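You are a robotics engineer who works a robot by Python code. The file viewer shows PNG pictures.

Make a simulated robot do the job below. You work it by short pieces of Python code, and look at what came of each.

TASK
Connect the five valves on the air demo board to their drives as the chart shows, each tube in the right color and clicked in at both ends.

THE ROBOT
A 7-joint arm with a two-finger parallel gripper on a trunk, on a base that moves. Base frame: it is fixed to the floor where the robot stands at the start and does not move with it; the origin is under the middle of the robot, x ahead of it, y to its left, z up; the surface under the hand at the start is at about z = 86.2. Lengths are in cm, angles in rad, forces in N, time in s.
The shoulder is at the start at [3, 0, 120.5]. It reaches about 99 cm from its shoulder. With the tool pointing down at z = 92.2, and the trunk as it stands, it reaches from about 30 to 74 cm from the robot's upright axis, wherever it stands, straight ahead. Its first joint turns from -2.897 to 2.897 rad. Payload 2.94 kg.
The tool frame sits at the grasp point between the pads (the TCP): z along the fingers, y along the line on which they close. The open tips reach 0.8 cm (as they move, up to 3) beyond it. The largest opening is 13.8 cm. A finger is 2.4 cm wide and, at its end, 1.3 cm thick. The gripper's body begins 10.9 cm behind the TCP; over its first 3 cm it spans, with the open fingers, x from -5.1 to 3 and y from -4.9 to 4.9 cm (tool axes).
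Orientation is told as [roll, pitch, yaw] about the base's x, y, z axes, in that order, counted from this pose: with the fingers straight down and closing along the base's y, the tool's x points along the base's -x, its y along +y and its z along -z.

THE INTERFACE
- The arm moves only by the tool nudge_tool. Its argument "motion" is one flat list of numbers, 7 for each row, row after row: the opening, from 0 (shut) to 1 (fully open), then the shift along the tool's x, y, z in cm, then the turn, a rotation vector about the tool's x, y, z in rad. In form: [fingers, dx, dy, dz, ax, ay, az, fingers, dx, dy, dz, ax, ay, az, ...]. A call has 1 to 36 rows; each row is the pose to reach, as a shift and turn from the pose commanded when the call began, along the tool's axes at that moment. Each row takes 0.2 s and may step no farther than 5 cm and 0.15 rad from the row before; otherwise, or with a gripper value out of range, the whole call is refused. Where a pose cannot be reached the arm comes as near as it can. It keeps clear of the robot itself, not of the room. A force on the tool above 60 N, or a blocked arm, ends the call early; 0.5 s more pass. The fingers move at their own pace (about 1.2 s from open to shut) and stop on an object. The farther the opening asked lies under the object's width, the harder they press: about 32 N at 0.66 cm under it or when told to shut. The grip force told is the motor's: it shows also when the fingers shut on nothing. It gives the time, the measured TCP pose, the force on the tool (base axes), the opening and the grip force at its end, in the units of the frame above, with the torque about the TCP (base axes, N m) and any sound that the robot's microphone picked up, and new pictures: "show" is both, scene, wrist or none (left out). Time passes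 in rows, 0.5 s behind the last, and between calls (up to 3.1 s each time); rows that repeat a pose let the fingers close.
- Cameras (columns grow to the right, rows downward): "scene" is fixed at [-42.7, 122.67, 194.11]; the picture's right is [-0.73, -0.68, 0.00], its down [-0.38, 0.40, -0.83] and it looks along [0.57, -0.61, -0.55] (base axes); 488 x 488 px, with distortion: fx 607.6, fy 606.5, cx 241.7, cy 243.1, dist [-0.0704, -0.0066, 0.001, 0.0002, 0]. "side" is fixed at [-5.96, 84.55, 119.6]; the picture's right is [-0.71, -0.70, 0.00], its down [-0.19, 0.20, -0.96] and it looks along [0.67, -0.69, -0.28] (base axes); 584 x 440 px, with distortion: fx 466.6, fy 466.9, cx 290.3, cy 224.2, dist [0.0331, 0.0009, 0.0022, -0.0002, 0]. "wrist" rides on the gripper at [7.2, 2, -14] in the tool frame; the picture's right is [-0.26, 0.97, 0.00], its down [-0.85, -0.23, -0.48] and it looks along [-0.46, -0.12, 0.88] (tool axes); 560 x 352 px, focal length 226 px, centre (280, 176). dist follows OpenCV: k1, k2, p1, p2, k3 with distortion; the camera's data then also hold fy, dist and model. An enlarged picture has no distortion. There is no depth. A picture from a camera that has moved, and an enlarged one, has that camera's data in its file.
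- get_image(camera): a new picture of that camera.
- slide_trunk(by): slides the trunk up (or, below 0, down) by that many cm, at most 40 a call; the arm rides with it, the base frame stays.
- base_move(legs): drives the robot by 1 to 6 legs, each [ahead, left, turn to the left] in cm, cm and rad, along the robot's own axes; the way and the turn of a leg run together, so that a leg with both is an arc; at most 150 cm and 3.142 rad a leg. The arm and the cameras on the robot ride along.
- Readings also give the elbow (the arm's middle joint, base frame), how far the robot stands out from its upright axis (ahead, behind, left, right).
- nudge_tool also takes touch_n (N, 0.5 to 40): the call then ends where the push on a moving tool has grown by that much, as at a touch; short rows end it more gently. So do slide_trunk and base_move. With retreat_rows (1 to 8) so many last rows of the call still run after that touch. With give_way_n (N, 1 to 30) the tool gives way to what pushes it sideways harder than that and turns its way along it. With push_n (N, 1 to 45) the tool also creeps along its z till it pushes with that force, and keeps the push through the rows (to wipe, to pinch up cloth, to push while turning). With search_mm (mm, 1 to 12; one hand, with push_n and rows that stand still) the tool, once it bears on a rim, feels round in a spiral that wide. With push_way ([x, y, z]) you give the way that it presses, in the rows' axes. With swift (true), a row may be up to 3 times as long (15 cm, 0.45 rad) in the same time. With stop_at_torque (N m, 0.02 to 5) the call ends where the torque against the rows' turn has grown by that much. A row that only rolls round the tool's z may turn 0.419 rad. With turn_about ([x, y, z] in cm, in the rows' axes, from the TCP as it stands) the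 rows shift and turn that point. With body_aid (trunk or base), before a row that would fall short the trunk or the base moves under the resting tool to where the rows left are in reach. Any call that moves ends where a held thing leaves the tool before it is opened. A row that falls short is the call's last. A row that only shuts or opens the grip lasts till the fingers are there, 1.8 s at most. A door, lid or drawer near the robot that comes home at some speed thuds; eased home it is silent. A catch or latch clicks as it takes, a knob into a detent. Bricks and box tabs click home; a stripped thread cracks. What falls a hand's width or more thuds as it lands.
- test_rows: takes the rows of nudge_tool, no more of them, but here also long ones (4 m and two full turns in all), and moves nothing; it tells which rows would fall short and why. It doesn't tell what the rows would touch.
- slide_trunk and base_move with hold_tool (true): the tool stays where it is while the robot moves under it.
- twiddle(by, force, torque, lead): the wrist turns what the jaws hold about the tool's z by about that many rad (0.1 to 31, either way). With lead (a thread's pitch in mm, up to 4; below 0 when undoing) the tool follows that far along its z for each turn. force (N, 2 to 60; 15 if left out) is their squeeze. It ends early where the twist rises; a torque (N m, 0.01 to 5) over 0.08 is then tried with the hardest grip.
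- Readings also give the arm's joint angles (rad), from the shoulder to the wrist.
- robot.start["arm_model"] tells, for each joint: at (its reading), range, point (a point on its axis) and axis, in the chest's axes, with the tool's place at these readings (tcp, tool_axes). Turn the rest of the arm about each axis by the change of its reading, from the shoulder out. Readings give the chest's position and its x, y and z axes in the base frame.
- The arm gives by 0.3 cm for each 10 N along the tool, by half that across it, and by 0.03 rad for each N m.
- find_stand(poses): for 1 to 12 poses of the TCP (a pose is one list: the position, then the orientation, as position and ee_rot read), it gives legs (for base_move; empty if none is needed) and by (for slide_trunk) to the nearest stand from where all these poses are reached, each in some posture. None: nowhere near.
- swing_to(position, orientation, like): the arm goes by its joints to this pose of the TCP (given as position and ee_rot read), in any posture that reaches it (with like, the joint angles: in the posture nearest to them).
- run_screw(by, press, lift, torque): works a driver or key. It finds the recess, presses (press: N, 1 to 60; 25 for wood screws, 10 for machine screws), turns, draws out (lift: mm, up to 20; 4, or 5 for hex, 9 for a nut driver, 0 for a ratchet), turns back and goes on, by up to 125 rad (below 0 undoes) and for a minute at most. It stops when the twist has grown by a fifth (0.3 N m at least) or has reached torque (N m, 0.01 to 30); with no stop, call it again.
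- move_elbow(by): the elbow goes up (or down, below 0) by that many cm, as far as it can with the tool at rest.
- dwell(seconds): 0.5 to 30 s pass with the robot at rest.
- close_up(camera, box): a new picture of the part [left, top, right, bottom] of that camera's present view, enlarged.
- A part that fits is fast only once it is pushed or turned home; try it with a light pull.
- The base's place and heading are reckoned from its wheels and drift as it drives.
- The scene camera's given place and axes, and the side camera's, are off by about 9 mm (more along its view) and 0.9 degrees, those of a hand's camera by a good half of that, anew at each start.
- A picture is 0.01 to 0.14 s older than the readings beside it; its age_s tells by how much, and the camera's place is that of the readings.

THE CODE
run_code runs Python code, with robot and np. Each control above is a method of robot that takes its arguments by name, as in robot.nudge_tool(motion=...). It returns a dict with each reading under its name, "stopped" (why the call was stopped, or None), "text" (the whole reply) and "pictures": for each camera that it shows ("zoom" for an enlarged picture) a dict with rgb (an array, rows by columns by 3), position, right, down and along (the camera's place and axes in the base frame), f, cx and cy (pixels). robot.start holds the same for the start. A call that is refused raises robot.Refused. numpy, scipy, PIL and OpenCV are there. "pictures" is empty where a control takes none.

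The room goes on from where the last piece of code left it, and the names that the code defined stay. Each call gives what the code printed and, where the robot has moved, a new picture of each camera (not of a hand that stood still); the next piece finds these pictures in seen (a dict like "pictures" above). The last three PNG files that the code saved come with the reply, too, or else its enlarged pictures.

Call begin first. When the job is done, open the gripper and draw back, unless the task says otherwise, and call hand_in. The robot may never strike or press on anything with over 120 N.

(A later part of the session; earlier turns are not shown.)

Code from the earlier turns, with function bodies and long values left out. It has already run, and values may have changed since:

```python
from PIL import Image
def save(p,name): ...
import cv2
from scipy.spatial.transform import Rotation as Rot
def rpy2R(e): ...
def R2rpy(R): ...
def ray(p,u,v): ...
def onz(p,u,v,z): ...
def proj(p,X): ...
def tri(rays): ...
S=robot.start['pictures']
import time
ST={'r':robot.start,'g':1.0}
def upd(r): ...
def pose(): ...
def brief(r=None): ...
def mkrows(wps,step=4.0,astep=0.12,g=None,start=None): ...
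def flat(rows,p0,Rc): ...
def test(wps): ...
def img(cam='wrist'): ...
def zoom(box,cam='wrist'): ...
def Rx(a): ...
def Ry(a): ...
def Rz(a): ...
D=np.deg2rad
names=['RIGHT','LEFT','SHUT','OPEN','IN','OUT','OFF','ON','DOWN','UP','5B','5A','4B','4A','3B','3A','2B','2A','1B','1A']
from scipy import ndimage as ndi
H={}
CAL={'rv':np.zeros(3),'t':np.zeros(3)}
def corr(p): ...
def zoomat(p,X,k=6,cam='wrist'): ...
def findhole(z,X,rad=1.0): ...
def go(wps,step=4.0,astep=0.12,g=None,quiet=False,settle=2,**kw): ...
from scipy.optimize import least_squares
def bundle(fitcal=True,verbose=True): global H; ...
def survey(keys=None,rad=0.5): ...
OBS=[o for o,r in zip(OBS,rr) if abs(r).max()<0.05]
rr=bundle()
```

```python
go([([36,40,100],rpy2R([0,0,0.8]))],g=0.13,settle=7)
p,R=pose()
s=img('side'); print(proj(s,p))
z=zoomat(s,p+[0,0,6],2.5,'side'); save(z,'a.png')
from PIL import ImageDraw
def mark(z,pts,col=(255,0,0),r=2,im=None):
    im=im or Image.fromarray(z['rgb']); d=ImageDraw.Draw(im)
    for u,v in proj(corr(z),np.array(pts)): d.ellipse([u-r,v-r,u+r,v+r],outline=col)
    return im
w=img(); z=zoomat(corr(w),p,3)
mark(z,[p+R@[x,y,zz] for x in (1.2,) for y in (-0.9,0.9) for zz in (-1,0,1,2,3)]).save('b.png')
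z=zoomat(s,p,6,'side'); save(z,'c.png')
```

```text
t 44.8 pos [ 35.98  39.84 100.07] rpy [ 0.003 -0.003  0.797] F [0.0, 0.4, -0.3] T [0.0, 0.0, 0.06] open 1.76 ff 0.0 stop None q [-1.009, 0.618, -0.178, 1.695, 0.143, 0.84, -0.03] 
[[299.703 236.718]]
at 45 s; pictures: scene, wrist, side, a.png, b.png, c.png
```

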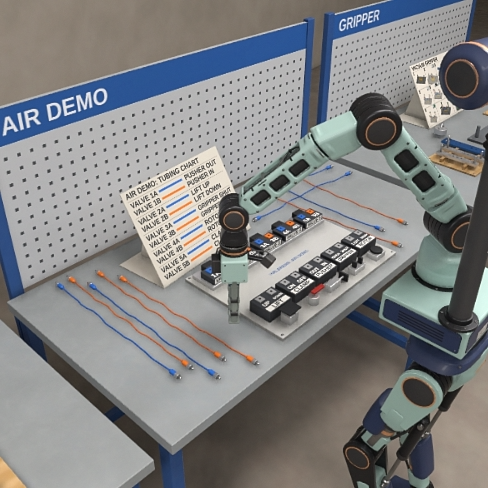

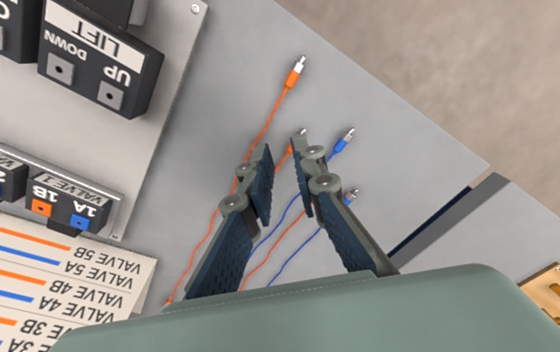

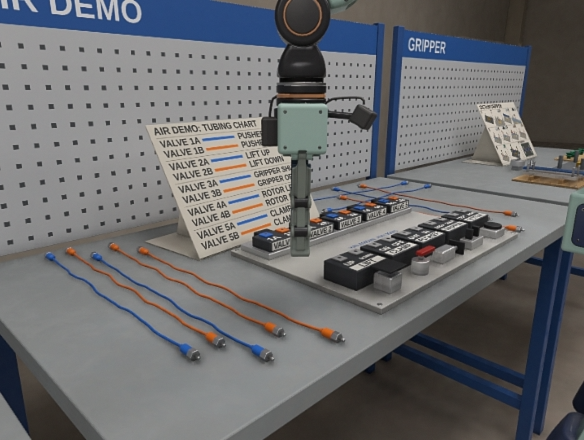

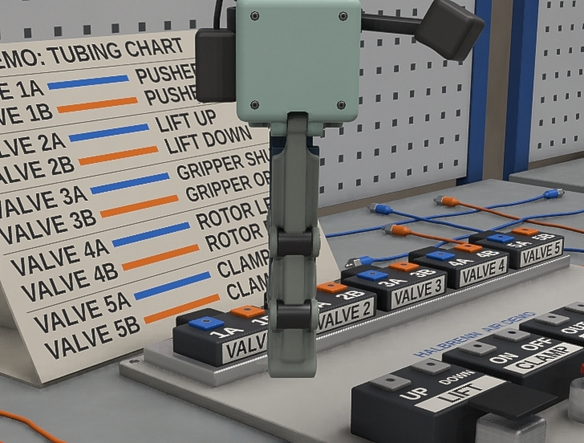

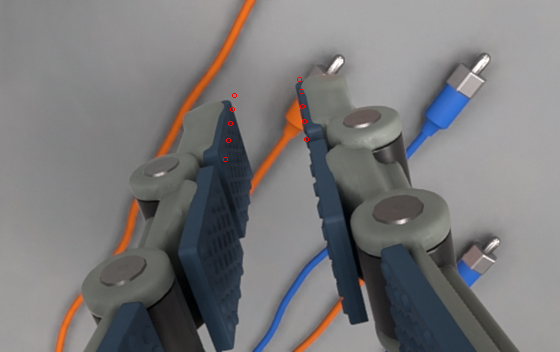

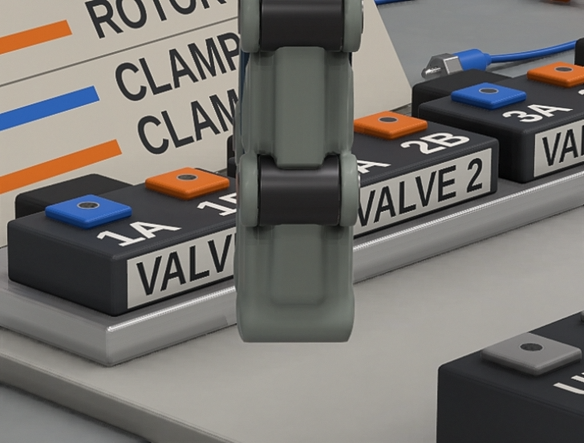

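```python
w=img(); z1=zoom([255,45,348,103]); save(z1,'a.png')
go([([44,35,95],rpy2R([0,0,1.57]))])
r=go([([44,35,88],rpy2R([0,0,1.57]))],step=0.25,touch_n=2,settle=0)
print(r['text'])
p,R=pose()
save(zoomat(img('side'),p-[0,0,2],6,'side'),'b.png')
r=upd(robot.dwell(seconds=0.5)); brief()
go([([44,35,96],rpy2R([0,0,1.57]))])
go([([36,42,94],rpy2R([0,0,0]))],g=0.5)
w=corr(img()); z2=zoomat(w,onz(corr(z1),280,150,87),6); save(z2,'c.png')
```

```text
t 46.8 pos [44.06 35.02 94.85] rpy [0.004 0.002 1.574] F [-0.6, -0.5, -0.3] T [-0.02, 0.03, 0.03] open 1.76 ff 0.1 stop None q [-0.71, 0.749, -0.007, 1.609, 0.007, 0.787, -0.871] 
t 52.7 pos [44.07 35.01 88.17] rpy [-0.003 -0.002  1.571] F [0.1, -0.7, 0.2] T [-0.01, 0.0, -0.02] open 1.76 ff 0.1 stop None q [-0.705, 0.873, 0.0, 1.613, 0.0, 0.651, -0.866] 
clock: 52.7
position: [44.07, 35.01, 88.17]
ee_rot: [-0.003, -0.002, 1.571]
contact_force: [0.1, -0.7, 0.2]
wrist_torque: [-0.01, 0.0, -0.02]
opening: 1.76
finger_force: 0.1
joint angles: [-0.705, 0.873, 0.0, 1.613, 0.0, 0.651, -0.866]
elbow: [25.91, 19.41, 140.96]
joints allow a turn about the tool's z of: [4.538, -2.793]
trunk travel left (down, up): [-42.5, 2.9]
robot x, y, heading: [-0.32, 0.17, -0.0]
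stands out: [49.4, 28.3, 40.2, 28.3]
chest position: [-0.05, -0.08, 120.45]
chest axes: [[1.0, 0.0, 0.0001], [0.0, 1.0, 0.0001], [-0.0001, -0.0001, 1.0]]
t 53.2 pos [44.07 35.   88.17] rpy [-0.003 -0.002  1.571] F [-0.2, 0.3, 0.1] T [0.0, -0.02, -0.01] open 1.76 ff 0.1 stop None q [-0.705, 0.873, 0.0, 1.613, 0.0, 0.653, -0.866] 
t 54.2 pos [43.89 35.08 95.9 ] rpy [0.001 0.    1.559] F [-0.1, 0.0, -0.5] T [-0.03, 0.01, 0.03] open 1.76 ff 0.1 stop None q [-0.702, 0.724, 0.007, 1.62, -0.007, 0.798, -0.848] 
t 57.2 pos [36.13 42.02 93.97] rpy [-0.005  0.002  0.002] F [-0.5, 0.7, -0.1] T [0.01, -0.01, 0.0] open 6.91 ff 0.0 stop None q [-1.164, 0.787, -0.365, 1.637, 0.36, 0.789, 0.639]
at 57 s; pictures: scene, wrist, side, a.png, b.png, c.png
```

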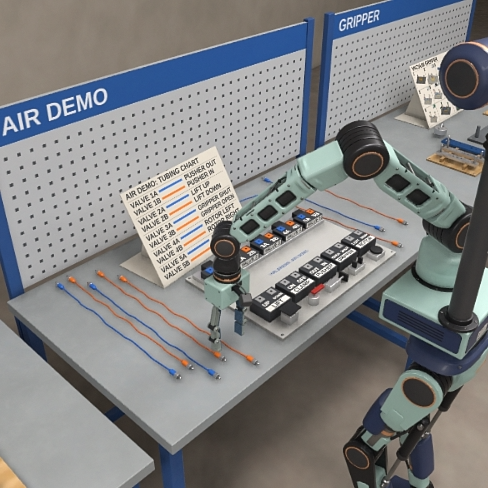

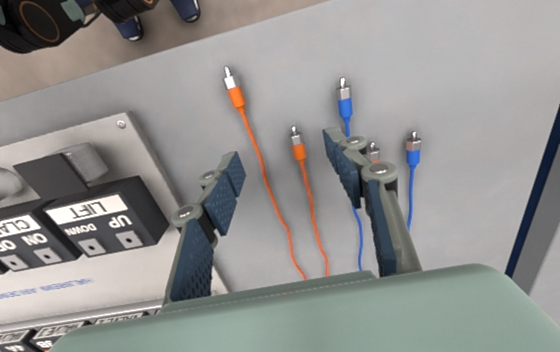

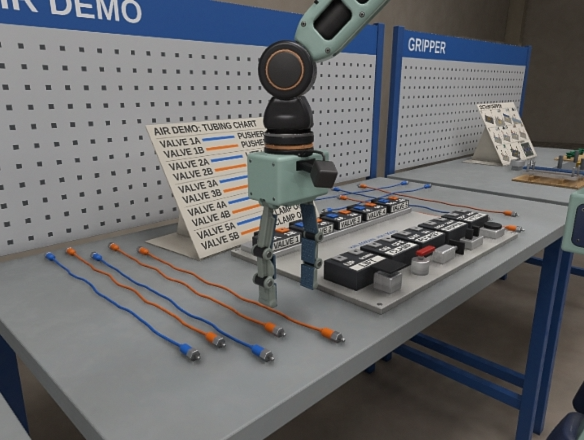

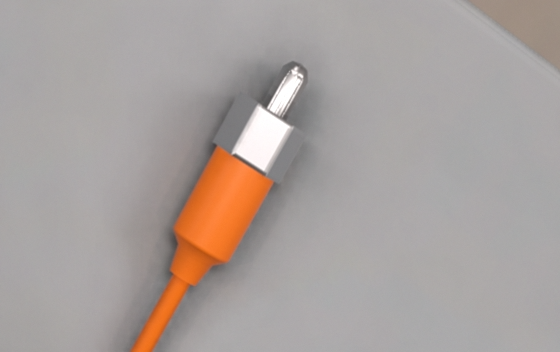

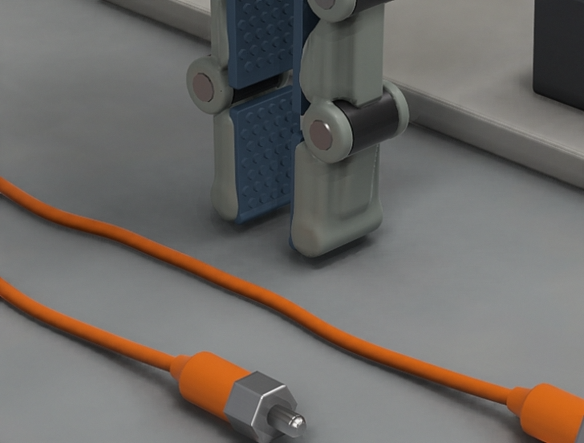

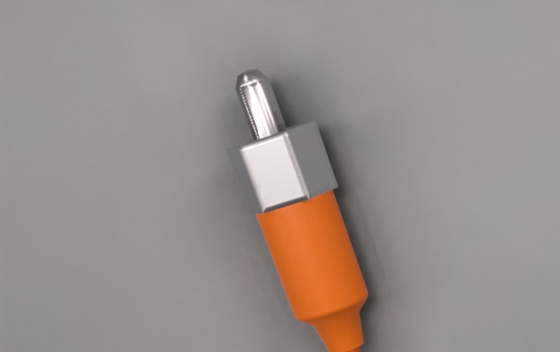

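```python
a,b=corr(z1),corr(z2)
T,e=tri([ray(a,298.5,62),ray(b,250,70)]);print(T,e)
Bk,e=tri([ray(a,181,281),ray(b,343,349)]);print(Bk,e,np.linalg.norm(T-Bk))
zc=T[2]
for n,uv in dict(tip=(250,70),stemL=(244,110),stemR=(276,102),hexfront=(272,135),hexback=(296,201),bodyL=(258,215),bodyR=(333,194),bodyback=(332,307),tail=(343,349),hexL=(228,149),hexR=(316,122)).items():
    X=onz(b,*uv,zc); print(n,X,np.linalg.norm(X-T))
go([([44,35,95],rpy2R([0,0,1.57]))],g=0.13,settle=4)
go([([44,35,88.3],rpy2R([0,0,1.57]))])
r=go([([44,35,86],rpy2R([0,0,1.57]))],step=0.1,touch_n=2.5,settle=0)
print(r['text'])
r=upd(robot.dwell(seconds=0.5)); brief()
go([([44,35,96],rpy2R([0,0,1.57]))])
```

```text
[28.713 38.4   85.11 ] [0.027841011417379213, 0.02784101141737365]
[33.097 38.484 85.559] [0.07653667380783649, 0.0765366738078354] 4.407691377387953
tip [28.685 38.397 85.11 ] 0.027856998038879213
stemL [29.192 38.099 85.11 ] 0.5659264994608199
stemR [29.213 38.627 85.11 ] 0.5488039836965464
hexfront [29.644 38.396 85.11 ] 0.9306881924194297
hexback [30.666 38.421 85.11 ] 1.9532180623661235
bodyL [30.711 37.747 85.11 ] 2.1017462096538515
bodyR [30.718 39.037 85.11 ] 2.1037285913244888
bodyback [32.395 38.422 85.11 ] 3.6818787368414827
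tail [33.101 38.368 85.11 ] 4.388314140565598
hexL [29.658 37.644 85.11 ] 1.210413042883843
hexR [29.643 39.136 85.11 ] 1.1861856758634968
t 60.9 pos [43.93 34.81 95.01] rpy [-0.004 -0.002  1.579] F [-0.2, 0.2, -0.1] T [-0.02, -0.02, -0.01] open 1.82 ff 0.1 stop None q [-0.693, 0.738, 0.016, 1.628, -0.017, 0.77, -0.859] 
t 61.9 pos [44.08 35.03 88.39] rpy [-0.001  0.002  1.568] F [-0.4, -1.0, -0.4] T [-0.03, -0.02, 0.03] open 1.79 ff 0.1 stop None q [-0.707, 0.873, 0.0, 1.606, 0.0, 0.665, -0.862] 
STOPPED stopped in row 7: the force on the tool changed by as much as was asked; the commanded pose now lies on the row's line, as far along as the tool got
t 63.8 pos [44.09 35.14 87.89] rpy [0.    0.    1.568] F [-0.3, 0.7, -0.1] T [0.02, 0.0, 0.0] open 1.82 ff 0.1 stop stopped in row 7: the force on the tool changed by as much as was asked; the commanded pose now lies on the row's line, as far along as the tool got q [-0.707, 0.88, 0.0, 1.604, -0.002, 0.658, -0.86] 
clock: 63.8
position: [44.09, 35.14, 87.89]
ee_rot: [0.0, 0.0, 1.568]
contact_force: [-0.3, 0.7, -0.1]
wrist_torque: [0.02, 0.0, 0.0]
opening: 1.82
finger_force: 0.1
joint angles: [-0.707, 0.88, 0.0, 1.604, -0.002, 0.658, -0.86]
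elbow: [25.84, 19.29, 140.8]
joints allow a turn about the tool's z of: [4.538, -2.793]
trunk travel left (down, up): [-42.4, 2.9]
robot x, y, heading: [-0.32, 0.17, -0.0]
stands out: [49.5, 28.3, 40.4, 28.3]
chest position: [-0.09, 0.05, 120.39]
chest axes: [[1.0, 0.0, 0.0], [0.0, 1.0, 0.0], [0.0, 0.0, 1.0]]
stopped in row 7: the force on the tool changed by as much as was asked; the commanded pose now lies on the row's line, as far along as the tool got
t 64.3 pos [44.09 35.14 87.89] rpy [0.    0.    1.568] F [0.3, -0.3, 0.0] T [-0.03, 0.0, 0.02] open 1.82 ff 0.1 stop None q [-0.707, 0.88, 0.0, 1.604, -0.002, 0.656, -0.86] 
t 65.4 pos [44.   34.91 96.24] rpy [0.    0.    1.568] F [-0.2, -0.9, 0.0] T [0.0, 0.0, -0.03] open 1.82 ff 0.1 stop None q [-0.698, 0.721, 0.01, 1.62, -0.01, 0.801, -0.855]
at 65 s; pictures: scene, wrist, side
```

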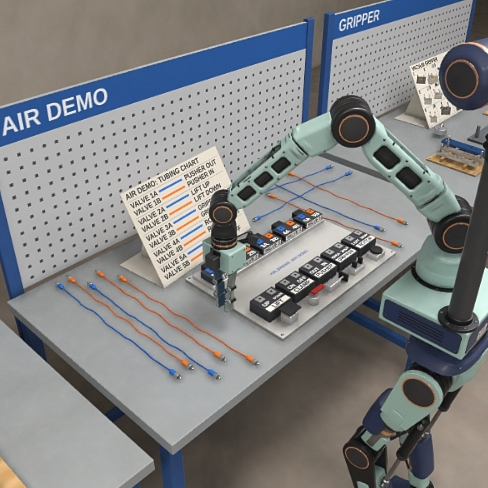

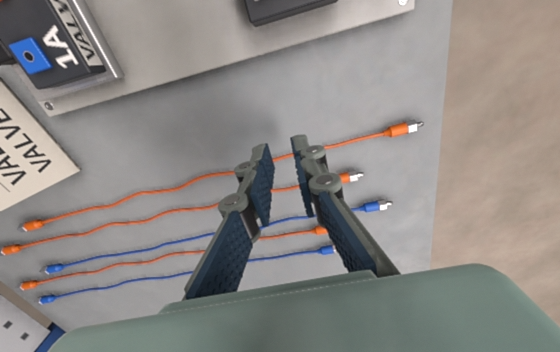

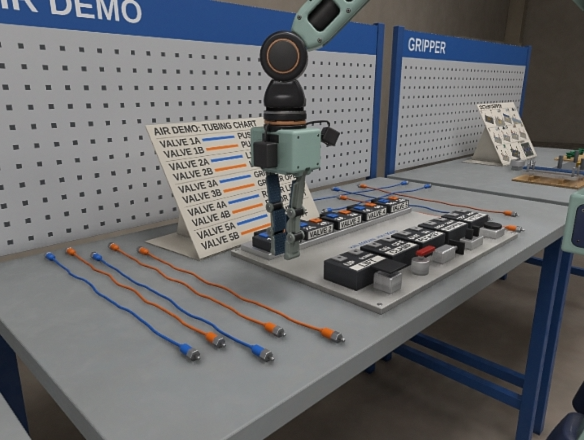

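```python
go([([36,42,104],rpy2R([0,0,0.5]))],g=0.3)
ims=[]
ZS={}
for cam in ('side','scene'):
    s=img(cam)
    tiles=[]
    for grp in (['1A','1B','2A','2B'],['4A','4B','5A','5B'],['UP','DOWN','ON','OFF'],['OPEN','SHUT','LEFT','RIGHT']):
        c=np.mean([H[n] for n in grp],0); z=zoomat(s,c,6,cam); ZS[cam,grp[0]]=z
        im=Image.fromarray(z['rgb']); d=ImageDraw.Draw(im)
        for n in grp:
            u,v=proj(z,H[n])[0]; d.ellipse([u-2,v-2,u+2,v+2],outline=(255,0,0))
        tiles.append(np.array(im))
    save(np.vstack([np.hstack(tiles[:2]),np.hstack(tiles[2:])]),cam+'.png'); print(tiles[0].shape)
```

```text
t 67.9 pos [ 35.85  41.91 103.74] rpy [ 0.004 -0.001  0.501] F [-0.6, 0.4, -0.3] T [0.03, 0.03, 0.02] open 4.12 ff 0.1 stop None q [-1.084, 0.602, -0.251, 1.6, 0.18, 0.96, 0.272] 
(443, 584, 3)
(488, 488, 3)
at 68 s; pictures: scene, wrist, side, side.png, scene.png
```

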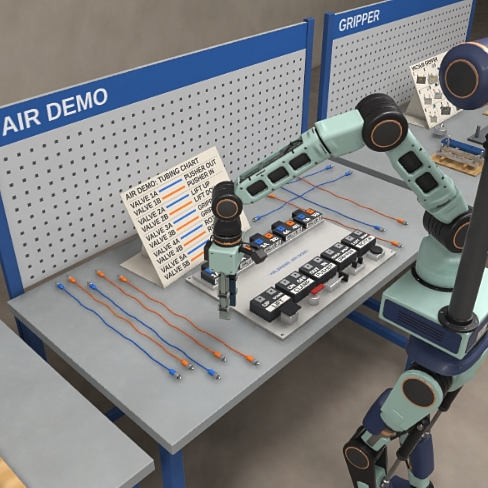

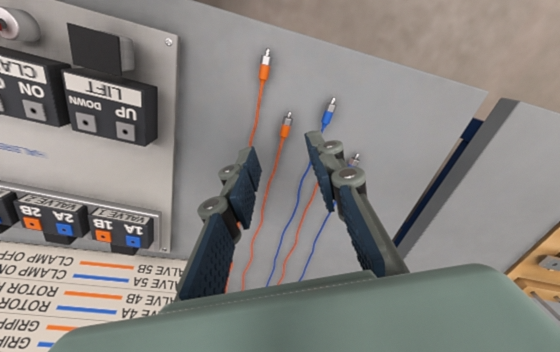

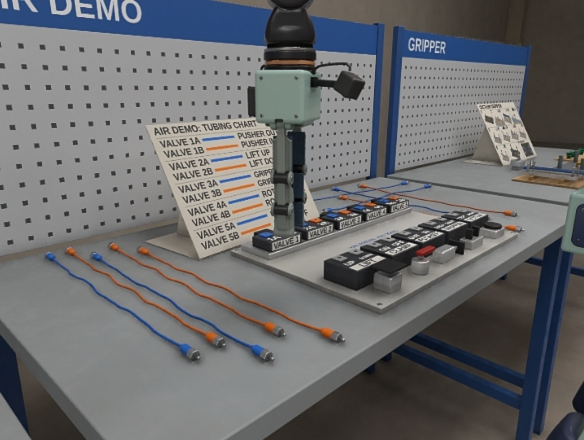

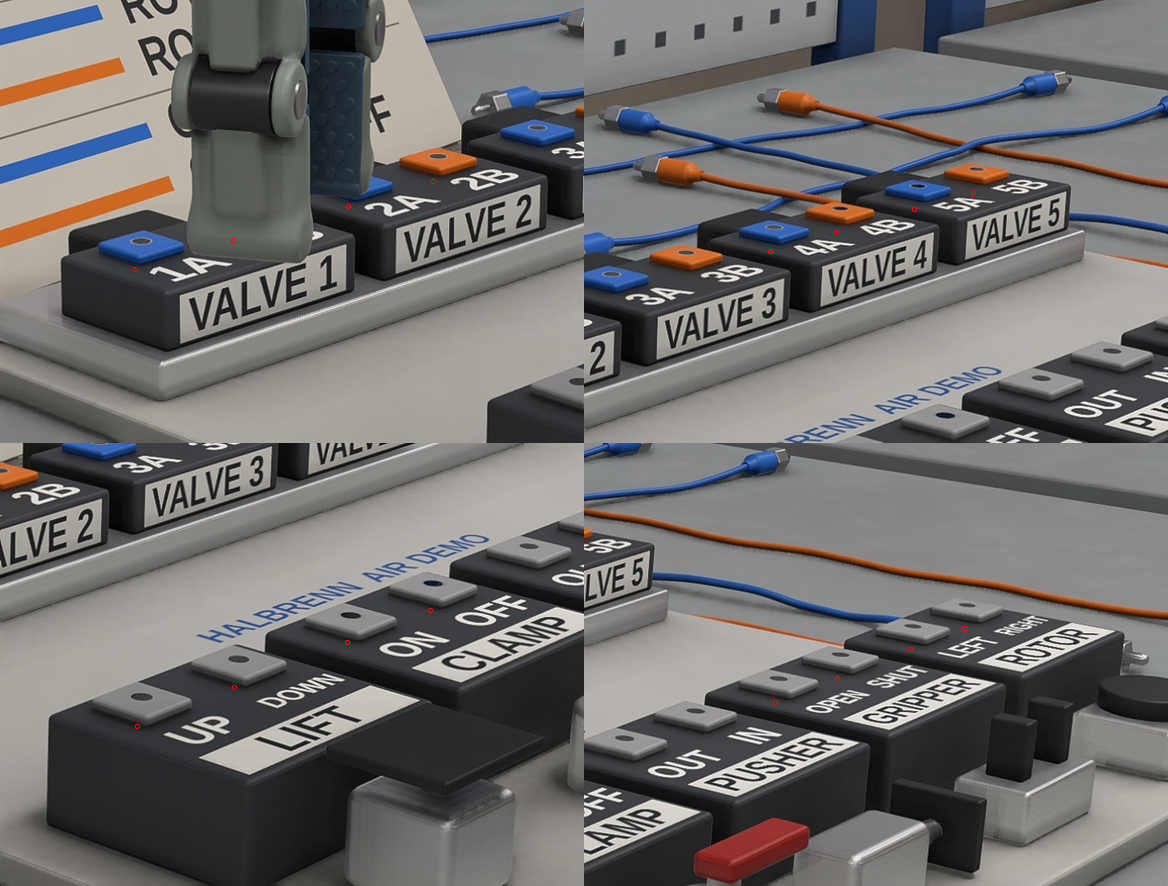

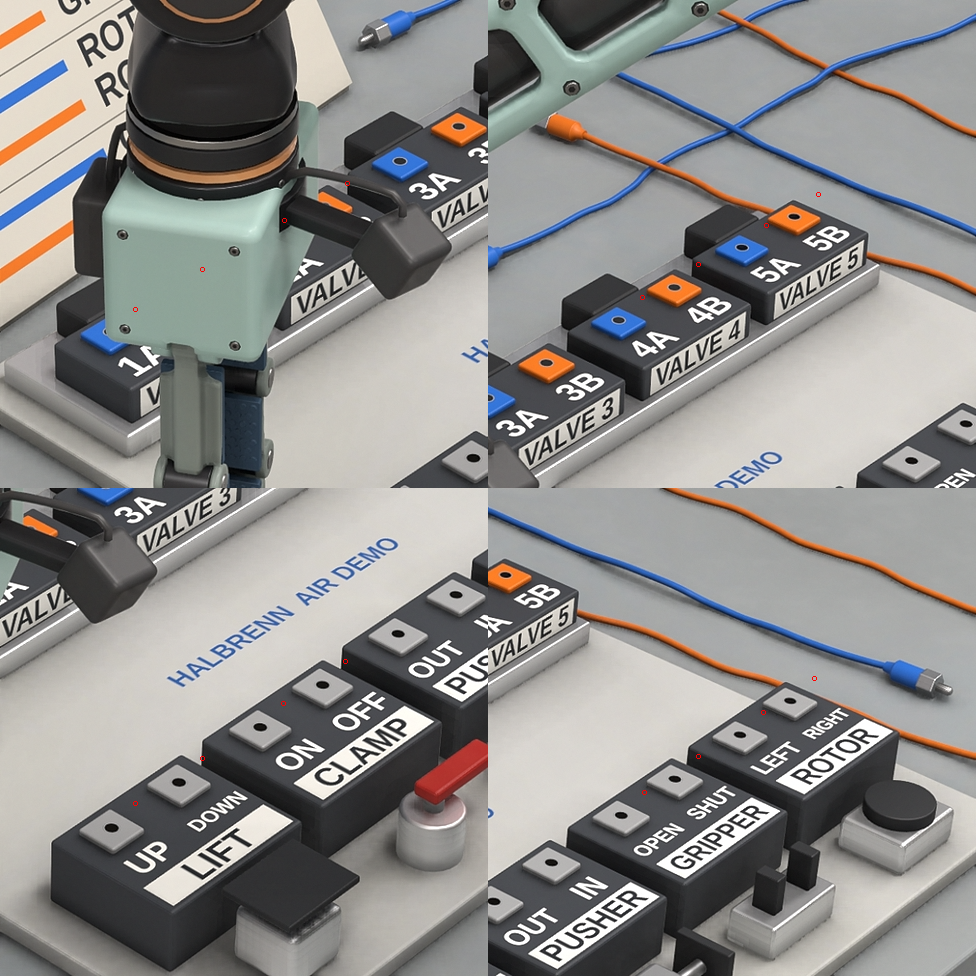

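```python
pts={'side':[('1A','1A',141,241),('1A','2B',438,156),('1A','3A',538,128),('4A','3A',611-584,274),('4A','3B',685-584,253),('4A','4A',773-584,228),('4A','4B',839-584,209),('4A','5A',917-584,186),('4A','5B',976-584,169),
 ('UP','UP',141,696-443),('UP','DOWN',239,659-443),('UP','ON',351,615-443),('UP','OFF',433,583-443),('UP','OUT',528,546-443),('OPEN','OUT',623-584,738-443),('OPEN','IN',696-584,710-443),('OPEN','OPEN',778-584,678-443),('OPEN','SHUT',840-584,655-443),('OPEN','LEFT',912-584,626-443),('OPEN','RIGHT',967-584,605-443)],
 'scene':[('1A','3A',400,161),('1A','3B',458,126),('4A','3B',547-488,362),('4A','4A',619-488,320),('4A','4B',674-488,287),('4A','5A',741-488,247),('4A','5B',794-488,216),('UP','UP',111,828-488),('UP','DOWN',179,782-488),('UP','ON',260,727-488),('UP','OFF',323,685-488),('UP','OUT',398,633-488),('UP','IN',456,594-488),('OPEN','OPEN',621-488,815-488),('OPEN','SHUT',674-488,778-488),('OPEN','LEFT',739-488,734-488),('OPEN','RIGHT',790-488,701-488)]}
FC={}
def refine(z,u,v,R=14):
    g=z['rgb'].astype(float).max(2); u0,v0=int(u)-R,int(v)-R
    sub=g[v0:v0+2*R+1,u0:u0+2*R+1]; c=sub[R-1:R+2,R-1:R+2].mean()
    lab,n=ndi.label(sub<c+30); m=lab==lab[R,R]
    vv,uu=np.nonzero(m)
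    if lab[R,R]==0 or m.sum()>350: return u,v
    return uu.mean()+u0,vv.mean()+v0
for cam in pts:
    ob=[(ZS[cam,k],n,*refine(ZS[cam,k],u,v)) for k,n,u,v in pts[cam]]
    p=ob[0][0]; M=np.stack([p['right'],p['down'],p['along']],1);U,_,Vt=np.linalg.svd(M);M=U@Vt
    def res(x):
        Mc=M@Rot.from_rotvec(x[:3]).as_matrix(); pos=p['position']+x[3:]; out=[]
        for z,n,u,v in ob:
            X=Mc.T@(H[n]-pos); out+=[(z['cx']+z['f']*X[0]/X[2]-u)/0.7,(z['cy']+z['f']*X[1]/X[2]-v)/0.7]
        return np.array(out+list(x[:3]/0.015)+list(x[3:]/1.0))
    s=least_squares(res,np.zeros(6),loss='soft_l1'); print(cam,s.x,np.abs(res(s.x)[:-6]).max()*0.7,res(s.x)[:-6].std()*0.7)
    FC[cam]=(np.array(p['position']),p['position']+s.x[3:],M@Rot.from_rotvec(s.x[:3]).as_matrix())
def corr(p):
    if p.get('corr'): return p
    q=dict(p); q['corr']=True
    for cam,(p0,p1,M) in FC.items():
        if np.linalg.norm(p0-p['position'])<0.1:
            q['position']=p1; q['right'],q['down'],q['along']=M.T; return q
    M=np.stack([p['right'],p['down'],p['along']],1)
    U,_,Vt=np.linalg.svd(M); M=U@Vt
    q['position']=np.array(p['position'])+M@CAL['t']
    M2=M@Rot.from_rotvec(CAL['rv']).as_matrix()
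    q['right'],q['down'],q['along']=M2.T
    return q
_img=img;_zoom=zoom
def img(cam='wrist'): return corr(robot.get_image(camera=cam)['pictures'][cam])
def zoom(box,cam='wrist'): return corr(robot.close_up(camera=cam,box=[int(round(b)) for b in box])['pictures']['zoom'])
sc=corr(S['scene']);sd=corr(S['side'])
print('chart', [tri([ray(sc,*a),ray(sd,*b)]) for a,b in [((165,288),(200,259)),((119,193),(145,124)),((212,143),(277,116))]], onz(sc,252,227,84.9))
print('table',[onz(sc,*a,84.9) for a in [(178,451),(8,300),(308,160)]],'board',[onz(sc,*a,85.9) for a in [(283,339),(397,252),(186,279)]])
print('tip',tri([ray(sc,260,364),ray(sd,344,340)]))
z=zoomat(sc,[80,-42,85],4,'scene'); save(z,'a.png')
z=zoomat(sd,[80,-42,85],4,'side'); save(z,'b.png')
```

```text
side [-0.006 -0.    -0.003 -0.166  0.403 -0.27 ] 0.8555808100034598 0.22993675114152973
scene [ 0.004  0.008 -0.001  0.563 -0.263  0.086] 0.45949816024668166 0.1439150379730357
chart [(array([69.459, 33.938, 85.469]), [0.0482964582946147, 0.04829645829459895]), (array([ 85.363,  34.959, 111.563]), [0.019147854420037247, 0.01914785442003466]), (array([ 90.811,  -8.096, 111.228]), [0.3819110178095952, 0.38191101780957964])] [74.097 -9.331 84.9  ]
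table [array([24.475, 69.792, 84.9  ]), array([98.75 , 68.321, 84.9  ]), array([ 92.371, -64.368,  84.9  ])] board [array([30.017, 27.611, 85.9  ]), array([ 29.286, -28.614,  85.9  ]), array([67.757, 27.068, 85.9  ])]
tip (array([28.761, 38.373, 85.515]), [0.16089918535754072, 0.16089918535752093])
at 68 s; pictures: a.png, b.png
```

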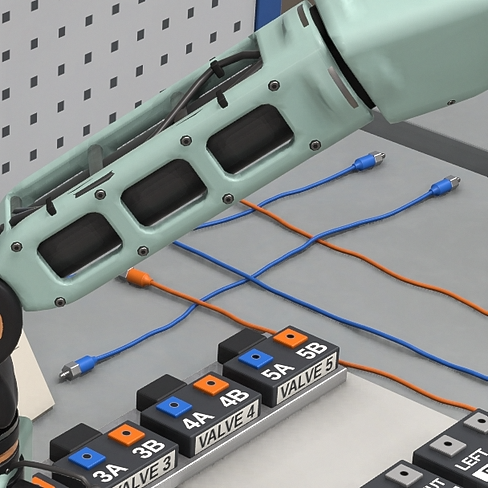

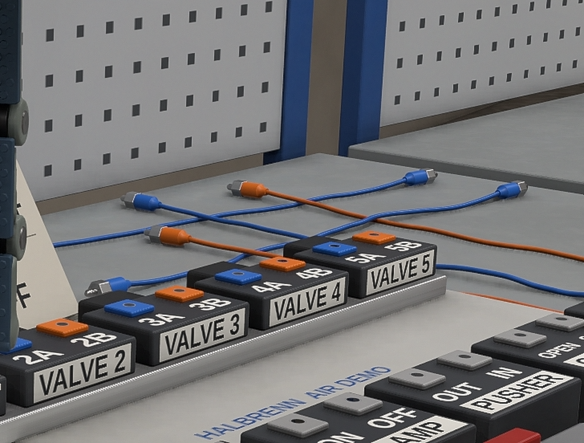

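```python
def ortho(zs,z=85.4,xr=(20,100),yr=(-70,72),res=0.1,grid=10):
    xs=np.arange(xr[1],xr[0],-res); ys=np.arange(yr[1],yr[0],-res)
    Y,X=np.meshgrid(ys,xs); P=np.stack([X.ravel(),Y.ravel(),np.full(X.size,z)],1)
    out=np.zeros(X.shape+(3,),np.uint8)
    for p in zs:
        uv=proj(p,P).astype(np.float32); u=uv[:,0].reshape(X.shape); v=uv[:,1].reshape(X.shape)
        h,w=p['rgb'].shape[:2]; m=(u>=0)&(u<w-1)&(v>=0)&(v<h-1)&(((P-p['position'])@p['along']).reshape(X.shape)>0)
        out[m]=cv2.remap(p['rgb'],u,v,cv2.INTER_CUBIC)[m]
    im=Image.fromarray(out); d=ImageDraw.Draw(im)
    for x in np.arange(np.ceil(xr[0]/grid)*grid,xr[1],grid):
        r=(xr[1]-x)/res; d.text((2,r-5),'x%g'%x,fill=(255,255,0))
        for y in np.arange(np.ceil(yr[0]/grid)*grid,yr[1],grid):
            c=(yr[1]-y)/res; d.line([c-3,r,c+3,r],fill=(255,255,0)); d.line([c,r-3,c,r+3],fill=(255,255,0))
    for y in np.arange(np.ceil(yr[0]/grid)*grid,yr[1],grid): d.text(((yr[1]-y)/res-8,2),'y%g'%y,fill=(255,255,0))
    return im
def scenemap(name='map.png',z=85.4):
    zs=[zoom([l,t,l+160,t+160],'scene') for l in (0,135,270) for t in (140,290)]
    ortho(zs,z).save(name); return zs
go([([36,20,112],rpy2R([0,0,0])),([22,-32,118],rpy2R([0,0,-0.8]))])
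zs=scenemap()
z=zoomat(sc,[80,-40,85],5,'scene'); save(z,'a.png')
```

```text
t 72.8 pos [ 21.8  -31.7  118.16] rpy [ 0.001 -0.004 -0.799] F [0.2, 0.5, 0.1] T [-0.02, 0.07, 0.0] open 4.12 ff 0.2 stop None q [-0.728, -0.534, -1.389, 1.984, -0.546, 1.3, 0.323]
at 73 s; pictures: scene, wrist, side, map.png, a.png
```

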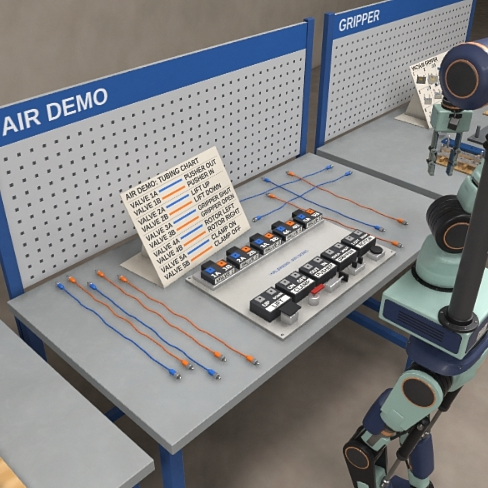

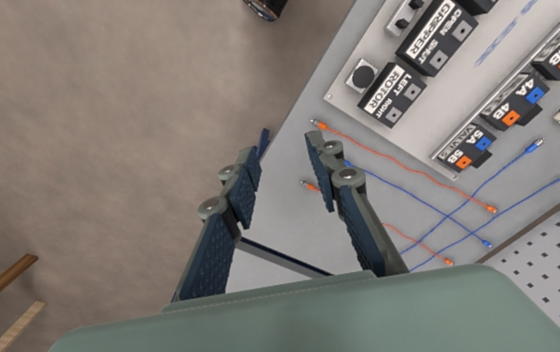

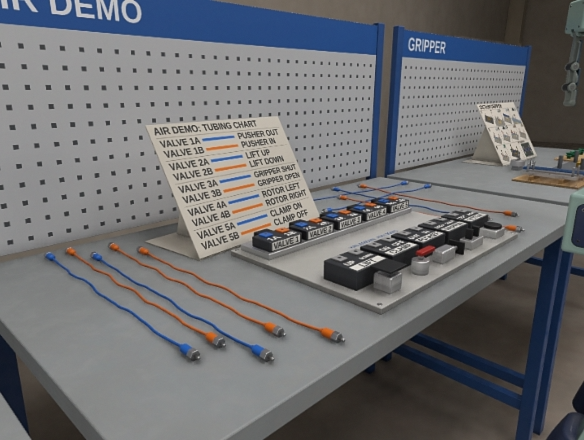

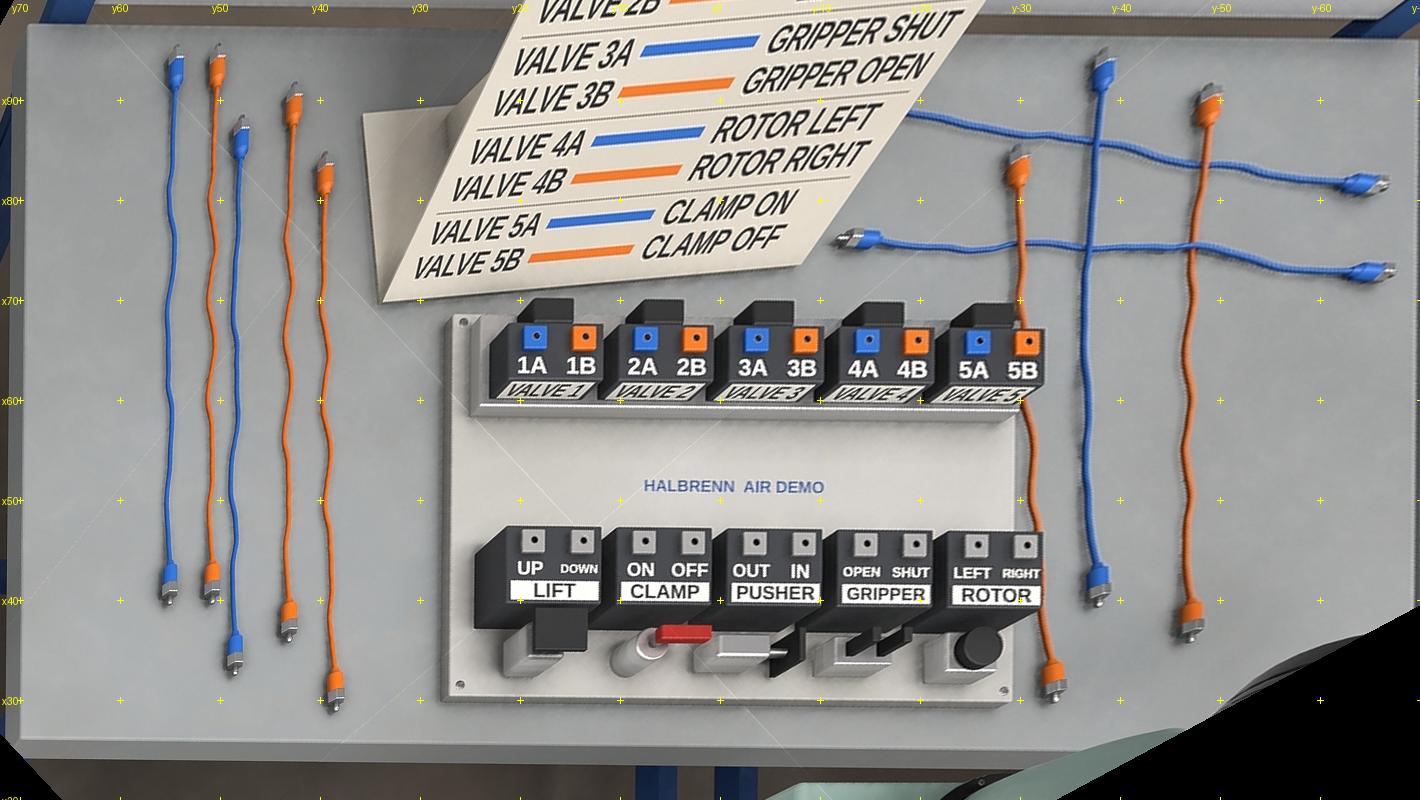

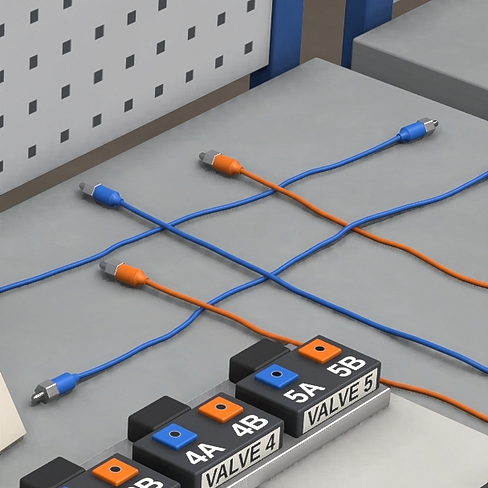

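```python
ZT=84.9; ZA=85.55; TIPZ=2.9
Zv=np.array([0,0,1.])
def unit(v): v=np.array(v,float); return v/np.linalg.norm(v)
def graspR(a,th):
    a=unit(a); up=unit(Zv-a*(a@Zv))
    z=np.cos(th)*a-np.sin(th)*up; x=np.sin(th)*a+np.cos(th)*up
    return np.stack([x,np.cross(z,x),z],1)
def graspP(T,a,th,s1=2.75,h=0.6):
    R=graspR(a,th); a=unit(a); up=unit(Zv-a*(a@Zv))
    C1=np.array(T)-s1*a-h*up
    return C1-R@np.array([-1.2,0,TIPZ]),R
AM=robot.start['arm_model']
def fk(q,chest=None):
    M=np.eye(3);t=np.zeros(3);pts=[]
    for i in range(7):
        ax=unit(AM['axis'][i]);p=np.array(AM['point'][i]); pts.append(M@p+t)
        Ri=Rot.from_rotvec(ax*(q[i]-AM['at'][i])).as_matrix()
        t=t+M@(p-Ri@p); M=M@Ri
    return M@np.array(AM['tcp'])+t,M@np.array(AM['tool_axes']).T,np.array(pts)
print(fk(ST['r']['joint angles'])[:2],pose())
T=np.array([28.72,38.4,ZA]); a=np.array([-1,0,0.])
th=D(38)
pg,Rg=graspP(T,a,th); print(pg,R2rpy(Rg))
wps=[([36,0,115],rpy2R([0,0.1,0])),(pg+[0,0,14],Rg),(pg+[0,0,4],Rg)]
test(wps+[(pg,Rg)])
go(wps,g=0.26)
w=img(); z=zoomat(w,T-2*a,4); save(z,'a.png')
```

```text
(array([ 22.018, -31.833,  -2.22 ]), array([[-0.698,  0.716,  0.005],
       [ 0.716,  0.698, -0.004],
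       [-0.006,  0.001, -1.   ]])) (array([ 21.8 , -31.7 , 118.16]), array([[-0.697,  0.717,  0.004],
       [ 0.717,  0.697, -0.002],
       [-0.004,  0.001, -1.   ]]))
[33.016 38.4   87.681] [0.    0.908 0.   ]
every row is in reach
t 79.0 pos [33.3  38.17 91.57] rpy [-0.009  0.91  -0.008] F [0.4, 0.2, 0.7] T [0.01, -0.02, -0.01] open 3.61 ff 0.1 stop None q [-0.78, 1.285, -0.302, 1.004, 0.731, 1.747, 0.361]
at 79 s; pictures: scene, wrist, side, a.png
```

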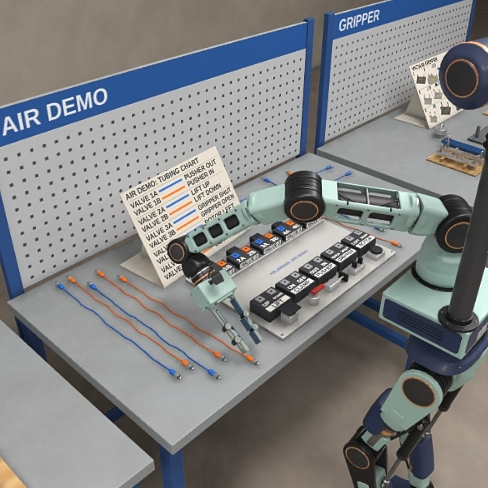

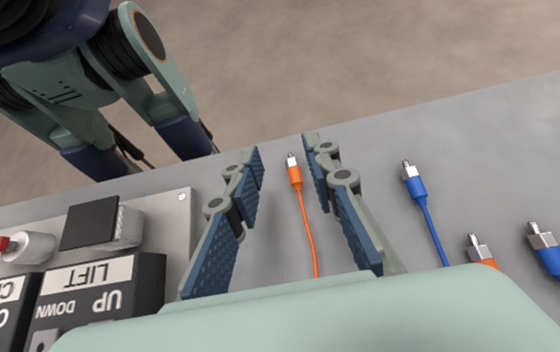

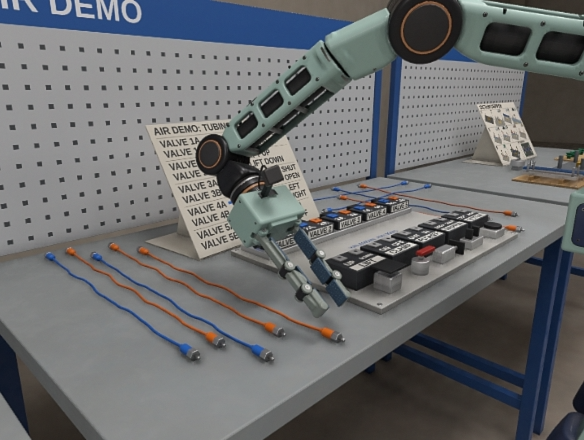

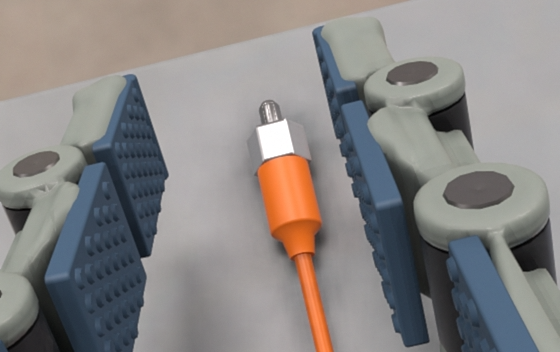

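```python
from scipy.optimize import minimize
ANG=np.linspace(0,2*np.pi,24,endpoint=False)
def ring(T,a,s,r):
    e1=unit(np.cross(a,[0.3,0.5,0.8] if abs(a@unit([0.3,0.5,0.8]))<0.9 else [1,0,0])); e2=np.cross(a,e1)
    return T-s*a+r*(np.outer(np.cos(ANG),e1)+np.outer(np.sin(ANG),e2))
PL=dict(stem=[(0,0.15),(0.2,0.265),(0.93,0.265)],hex=[(0.93,0.7),(1.93,0.7)],body=[(1.93,0.64),(3.62,0.64),(3.9,0.38)],tail=[(3.9,0.38),(4.33,0.28)])
def hull(p,T,a,part):
    P=np.vstack([ring(T,a,s,r) for s,r in PL[part]])
    return cv2.convexHull(proj(p,P).astype(np.float32))[:,0]
def cmask(rgb,col):
    f=rgb.astype(np.float32); R,G,B=f[...,0],f[...,1],f[...,2]
    if col=='o': m=((R-B)/(R+10)-0.33)/0.12
    else: m=np.minimum(((B-R)/(B+10)-0.36)/0.12,((B-G)/(B+10)-0.24)/0.06); m=np.minimum(m,(B-75)/15)
    return np.clip(m+0.5,0,1)
def render(p,T,a,box):
    l,t,r,b=box; im=np.zeros((b-t,r-l),np.uint8)
    def f(part,c): cv2.fillConvexPoly(im,np.round((hull(p,T,a,part)-[l,t])*16).astype(np.int32),c,cv2.LINE_AA,4)
    front=(p['position']-(T-1.93*a))@a>0
    f('body',255);f('tail',255)
    if front: f('hex',0)
    return im.astype(np.float32)/255
def drawplug(p,T,a,im=None,col=(0,255,0)):
    im=im or Image.fromarray(p['rgb']); d=ImageDraw.Draw(im)
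    for part in PL:
        h=hull(p,T,a,part); d.line([tuple(map(float,x)) for x in h]+[tuple(map(float,h[0]))],fill=col)
    return im
def crop(p,im,X,half=3.5,size=400):
    u,v=proj(p,X)[0]; s=p['f']/((X-p['position'])@p['along'])*half
    return im.crop((int(u-s),int(v-s),int(u+s),int(v+s))).resize((size,size),Image.LANCZOS)
def showplug(ps,T,a,name='fit.png',half=3.5,size=400,extra=None):
    tl=[]
    for p in ps:
        c=T-2*a; u,v=proj(p,c)[0]; s=p['f']/((c-p['position'])@p['along'])*half; k=size/(2*s)
        A=np.array([[k,0,-(u-s)*k],[0,k,-(v-s)*k]])
        q=dict(p); q['rgb']=cv2.warpAffine(p['rgb'],A,(size,size),flags=cv2.INTER_CUBIC); q['f']=p['f']*k; q['cx']=(p['cx']-(u-s))*k; q['cy']=(p['cy']-(v-s))*k
        im=drawplug(q,T,a)
        if extra is not None: mark(q,extra,im=im)
        tl.append(np.array(im))
    save(np.hstack(tl),name)
def fitgen(ps,col,fun,x0,scale,prior=None,half=4.5,passes=(0.35,0.12,0.03)):
    T,a=fun(x0); data=[]
    for p in ps:
        c=T-2.8*a; u,v=proj(p,c)[0]; k=p['f']/((c-p['position'])@p['along']); s=k*half; h,w=p['rgb'].shape[:2]
        box=(int(max(0,u-s)),int(max(0,v-s)),int(min(w,u+s)),int(min(h,v+s)))
        data.append((p,box,cmask(p['rgb'][box[1]:box[3],box[0]:box[2]],col),k))
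    x=np.array(x0,float); scale=np.array(scale,float)
    for sg in passes:
        ms=[cv2.GaussianBlur(m,(0,0),max(0.5,sg*k)) for p,box,m,k in data]
        def cost(y):
            T,a=fun(y*scale); c=0
            for (p,box,m,k),mm in zip(data,ms):
                c-=(render(p,T,a,box)*(2*mm-(1 if sg<0.2 else 0.6))).sum()/k**2
            return c+(prior(y*scale) if prior else 0)
        y=x/scale; n=len(y)
        s=minimize(cost,y,method='Nelder-Mead',options=dict(initial_simplex=np.vstack([y,y+np.eye(n)*sg*3]),xatol=0.01,fatol=1e-4,maxfev=400)); x=s.x*scale
    T,a=fun(x)
    q=[float((lambda r:(r*m).sum()/max(r.sum(),1))(render(p,T,a,box))) for p,box,m,k in data]
    return x,T,a,np.round(q,2)
def dirv(az,el=0): return np.array([np.cos(az)*np.cos(el),np.sin(az)*np.cos(el),np.sin(el)])
def fitplug(ps,col,T,a,free=False):
    c=T-2.8*a; az=np.arctan2(a[1],a[0]); el=np.arcsin(a[2])
    if free:
        fun=lambda x:(x[:3]+2.8*dirv(x[3],x[4]),dirv(x[3],x[4]))
        x,T,a,q=fitgen(ps,col,fun,[*c,az,el],[1,1,0.5,0.4,0.2])
    else:
        fun=lambda x:(np.array([x[0],x[1],c[2]])+2.8*dirv(x[2],el),dirv(x[2],el))
        x,T,a,q=fitgen(ps,col,fun,[c[0],c[1],az],[1,1,0.4])
    print('plug',T,a,'q',q); return T,a
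def views(X,cams=('wrist','side','scene'),kw=4):
    out=[]
    for c in cams:
        p=img(c) if c=='wrist' else {'side':sd,'scene':sc}[c]
        out.append(zoomat(p,X,kw if c=='wrist' else 6,c))
    return out
t0=time.time()
ps=views(T-2*a)
for p in ps: fitplug([p],'o',T,a)
T1,a1=fitplug(ps,'o',T,a,free=True); showplug(ps,T1,a1); print(time.time()-t0)
```

```text
plug [28.617 38.413 85.55 ] [-1.    -0.019  0.   ] q [0.99]
plug [28.691 38.525 85.55 ] [-0.999 -0.04   0.   ] q [0.99]
plug [28.694 38.566 85.55 ] [-0.999 -0.033  0.   ] q [0.99]
plug [28.787 38.393 85.398] [-0.999 -0.038 -0.012] q [0.92 0.98 0.95]
5.931325435638428
at 79 s; pictures: fit.png
```

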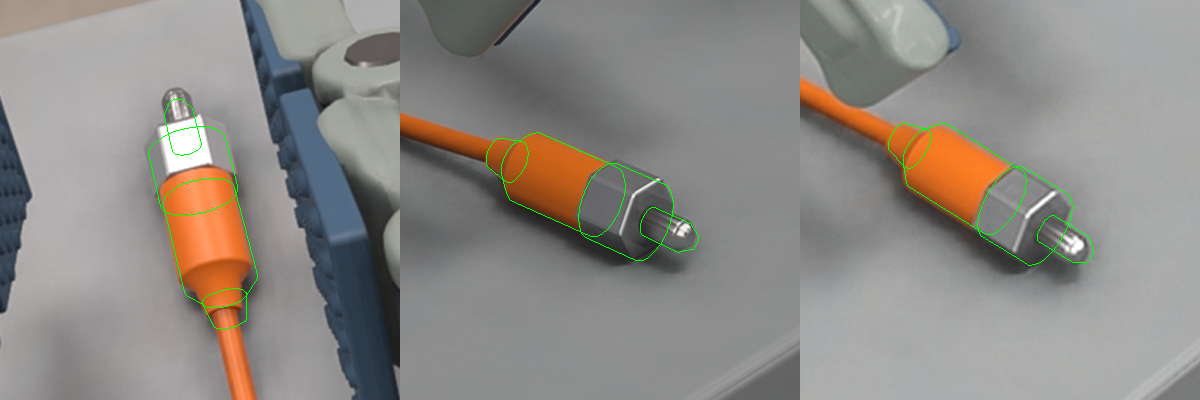

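```python
def servo(p,R,tol=0.06,n=3,**kw):
    for i in range(n):
        r=go([(p,R)],quiet=True,**kw)
        pp,RR=pose()
        if r['stopped'] or (np.linalg.norm(pp-p)<tol and np.linalg.norm(Rot.from_matrix(RR.T@R).as_rotvec())<0.007): break
    return r
T=np.array([28.65,38.43,ZA]); a=unit([-1,-0.03,0])
pg,Rg=graspP(T,a,th)
servo(pg+[0,0,0.8],Rg,g=0.2); brief()
r=go([(pg-[0,0,0.9],Rg)],step=0.08,touch_n=4,settle=0)
r=upd(robot.dwell(seconds=0.5)); brief(); print(r['mean force'])
p,R=pose(); print('C1',p+R@[-1.2,0,TIPZ])
ps=views(T-2*a); showplug(ps,T,a)
```

```text
t 81.4 pos [33.01 38.64 88.52] rpy [-0.008  0.911  0.018] F [-0.1, -0.6, -0.2] T [0.02, -0.01, -0.04] open 2.73 ff 0.1 stop None q [-0.792, 1.37, -0.318, 0.929, 0.749, 1.745, 0.347] 
STOPPED stopped in row 13: the force on the tool changed by as much as was asked; the commanded pose now lies on the row's line, as far along as the tool got
t 84.5 pos [32.94 38.52 87.84] rpy [-0.006  0.911  0.02 ] F [-0.4, 0.3, 0.6] T [0.0, 0.01, -0.02] open 2.73 ff 0.3 stop stopped in row 13: the force on the tool changed by as much as was asked; the commanded pose now lies on the row's line, as far along as the tool got q [-0.791, 1.384, -0.312, 0.922, 0.749, 1.738, 0.346] 
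t 85.0 pos [32.94 38.52 87.84] rpy [-0.006  0.911  0.02 ] F [-0.2, -0.2, 0.2] T [0.03, -0.01, -0.01] open 2.73 ff 0.7 stop None q [-0.791, 1.384, -0.312, 0.922, 0.749, 1.737, 0.346] 
[-0.5, 0.13, 0.59]
C1 [31.385 38.471 85.114]
at 85 s; pictures: scene, wrist, side, fit.png
```

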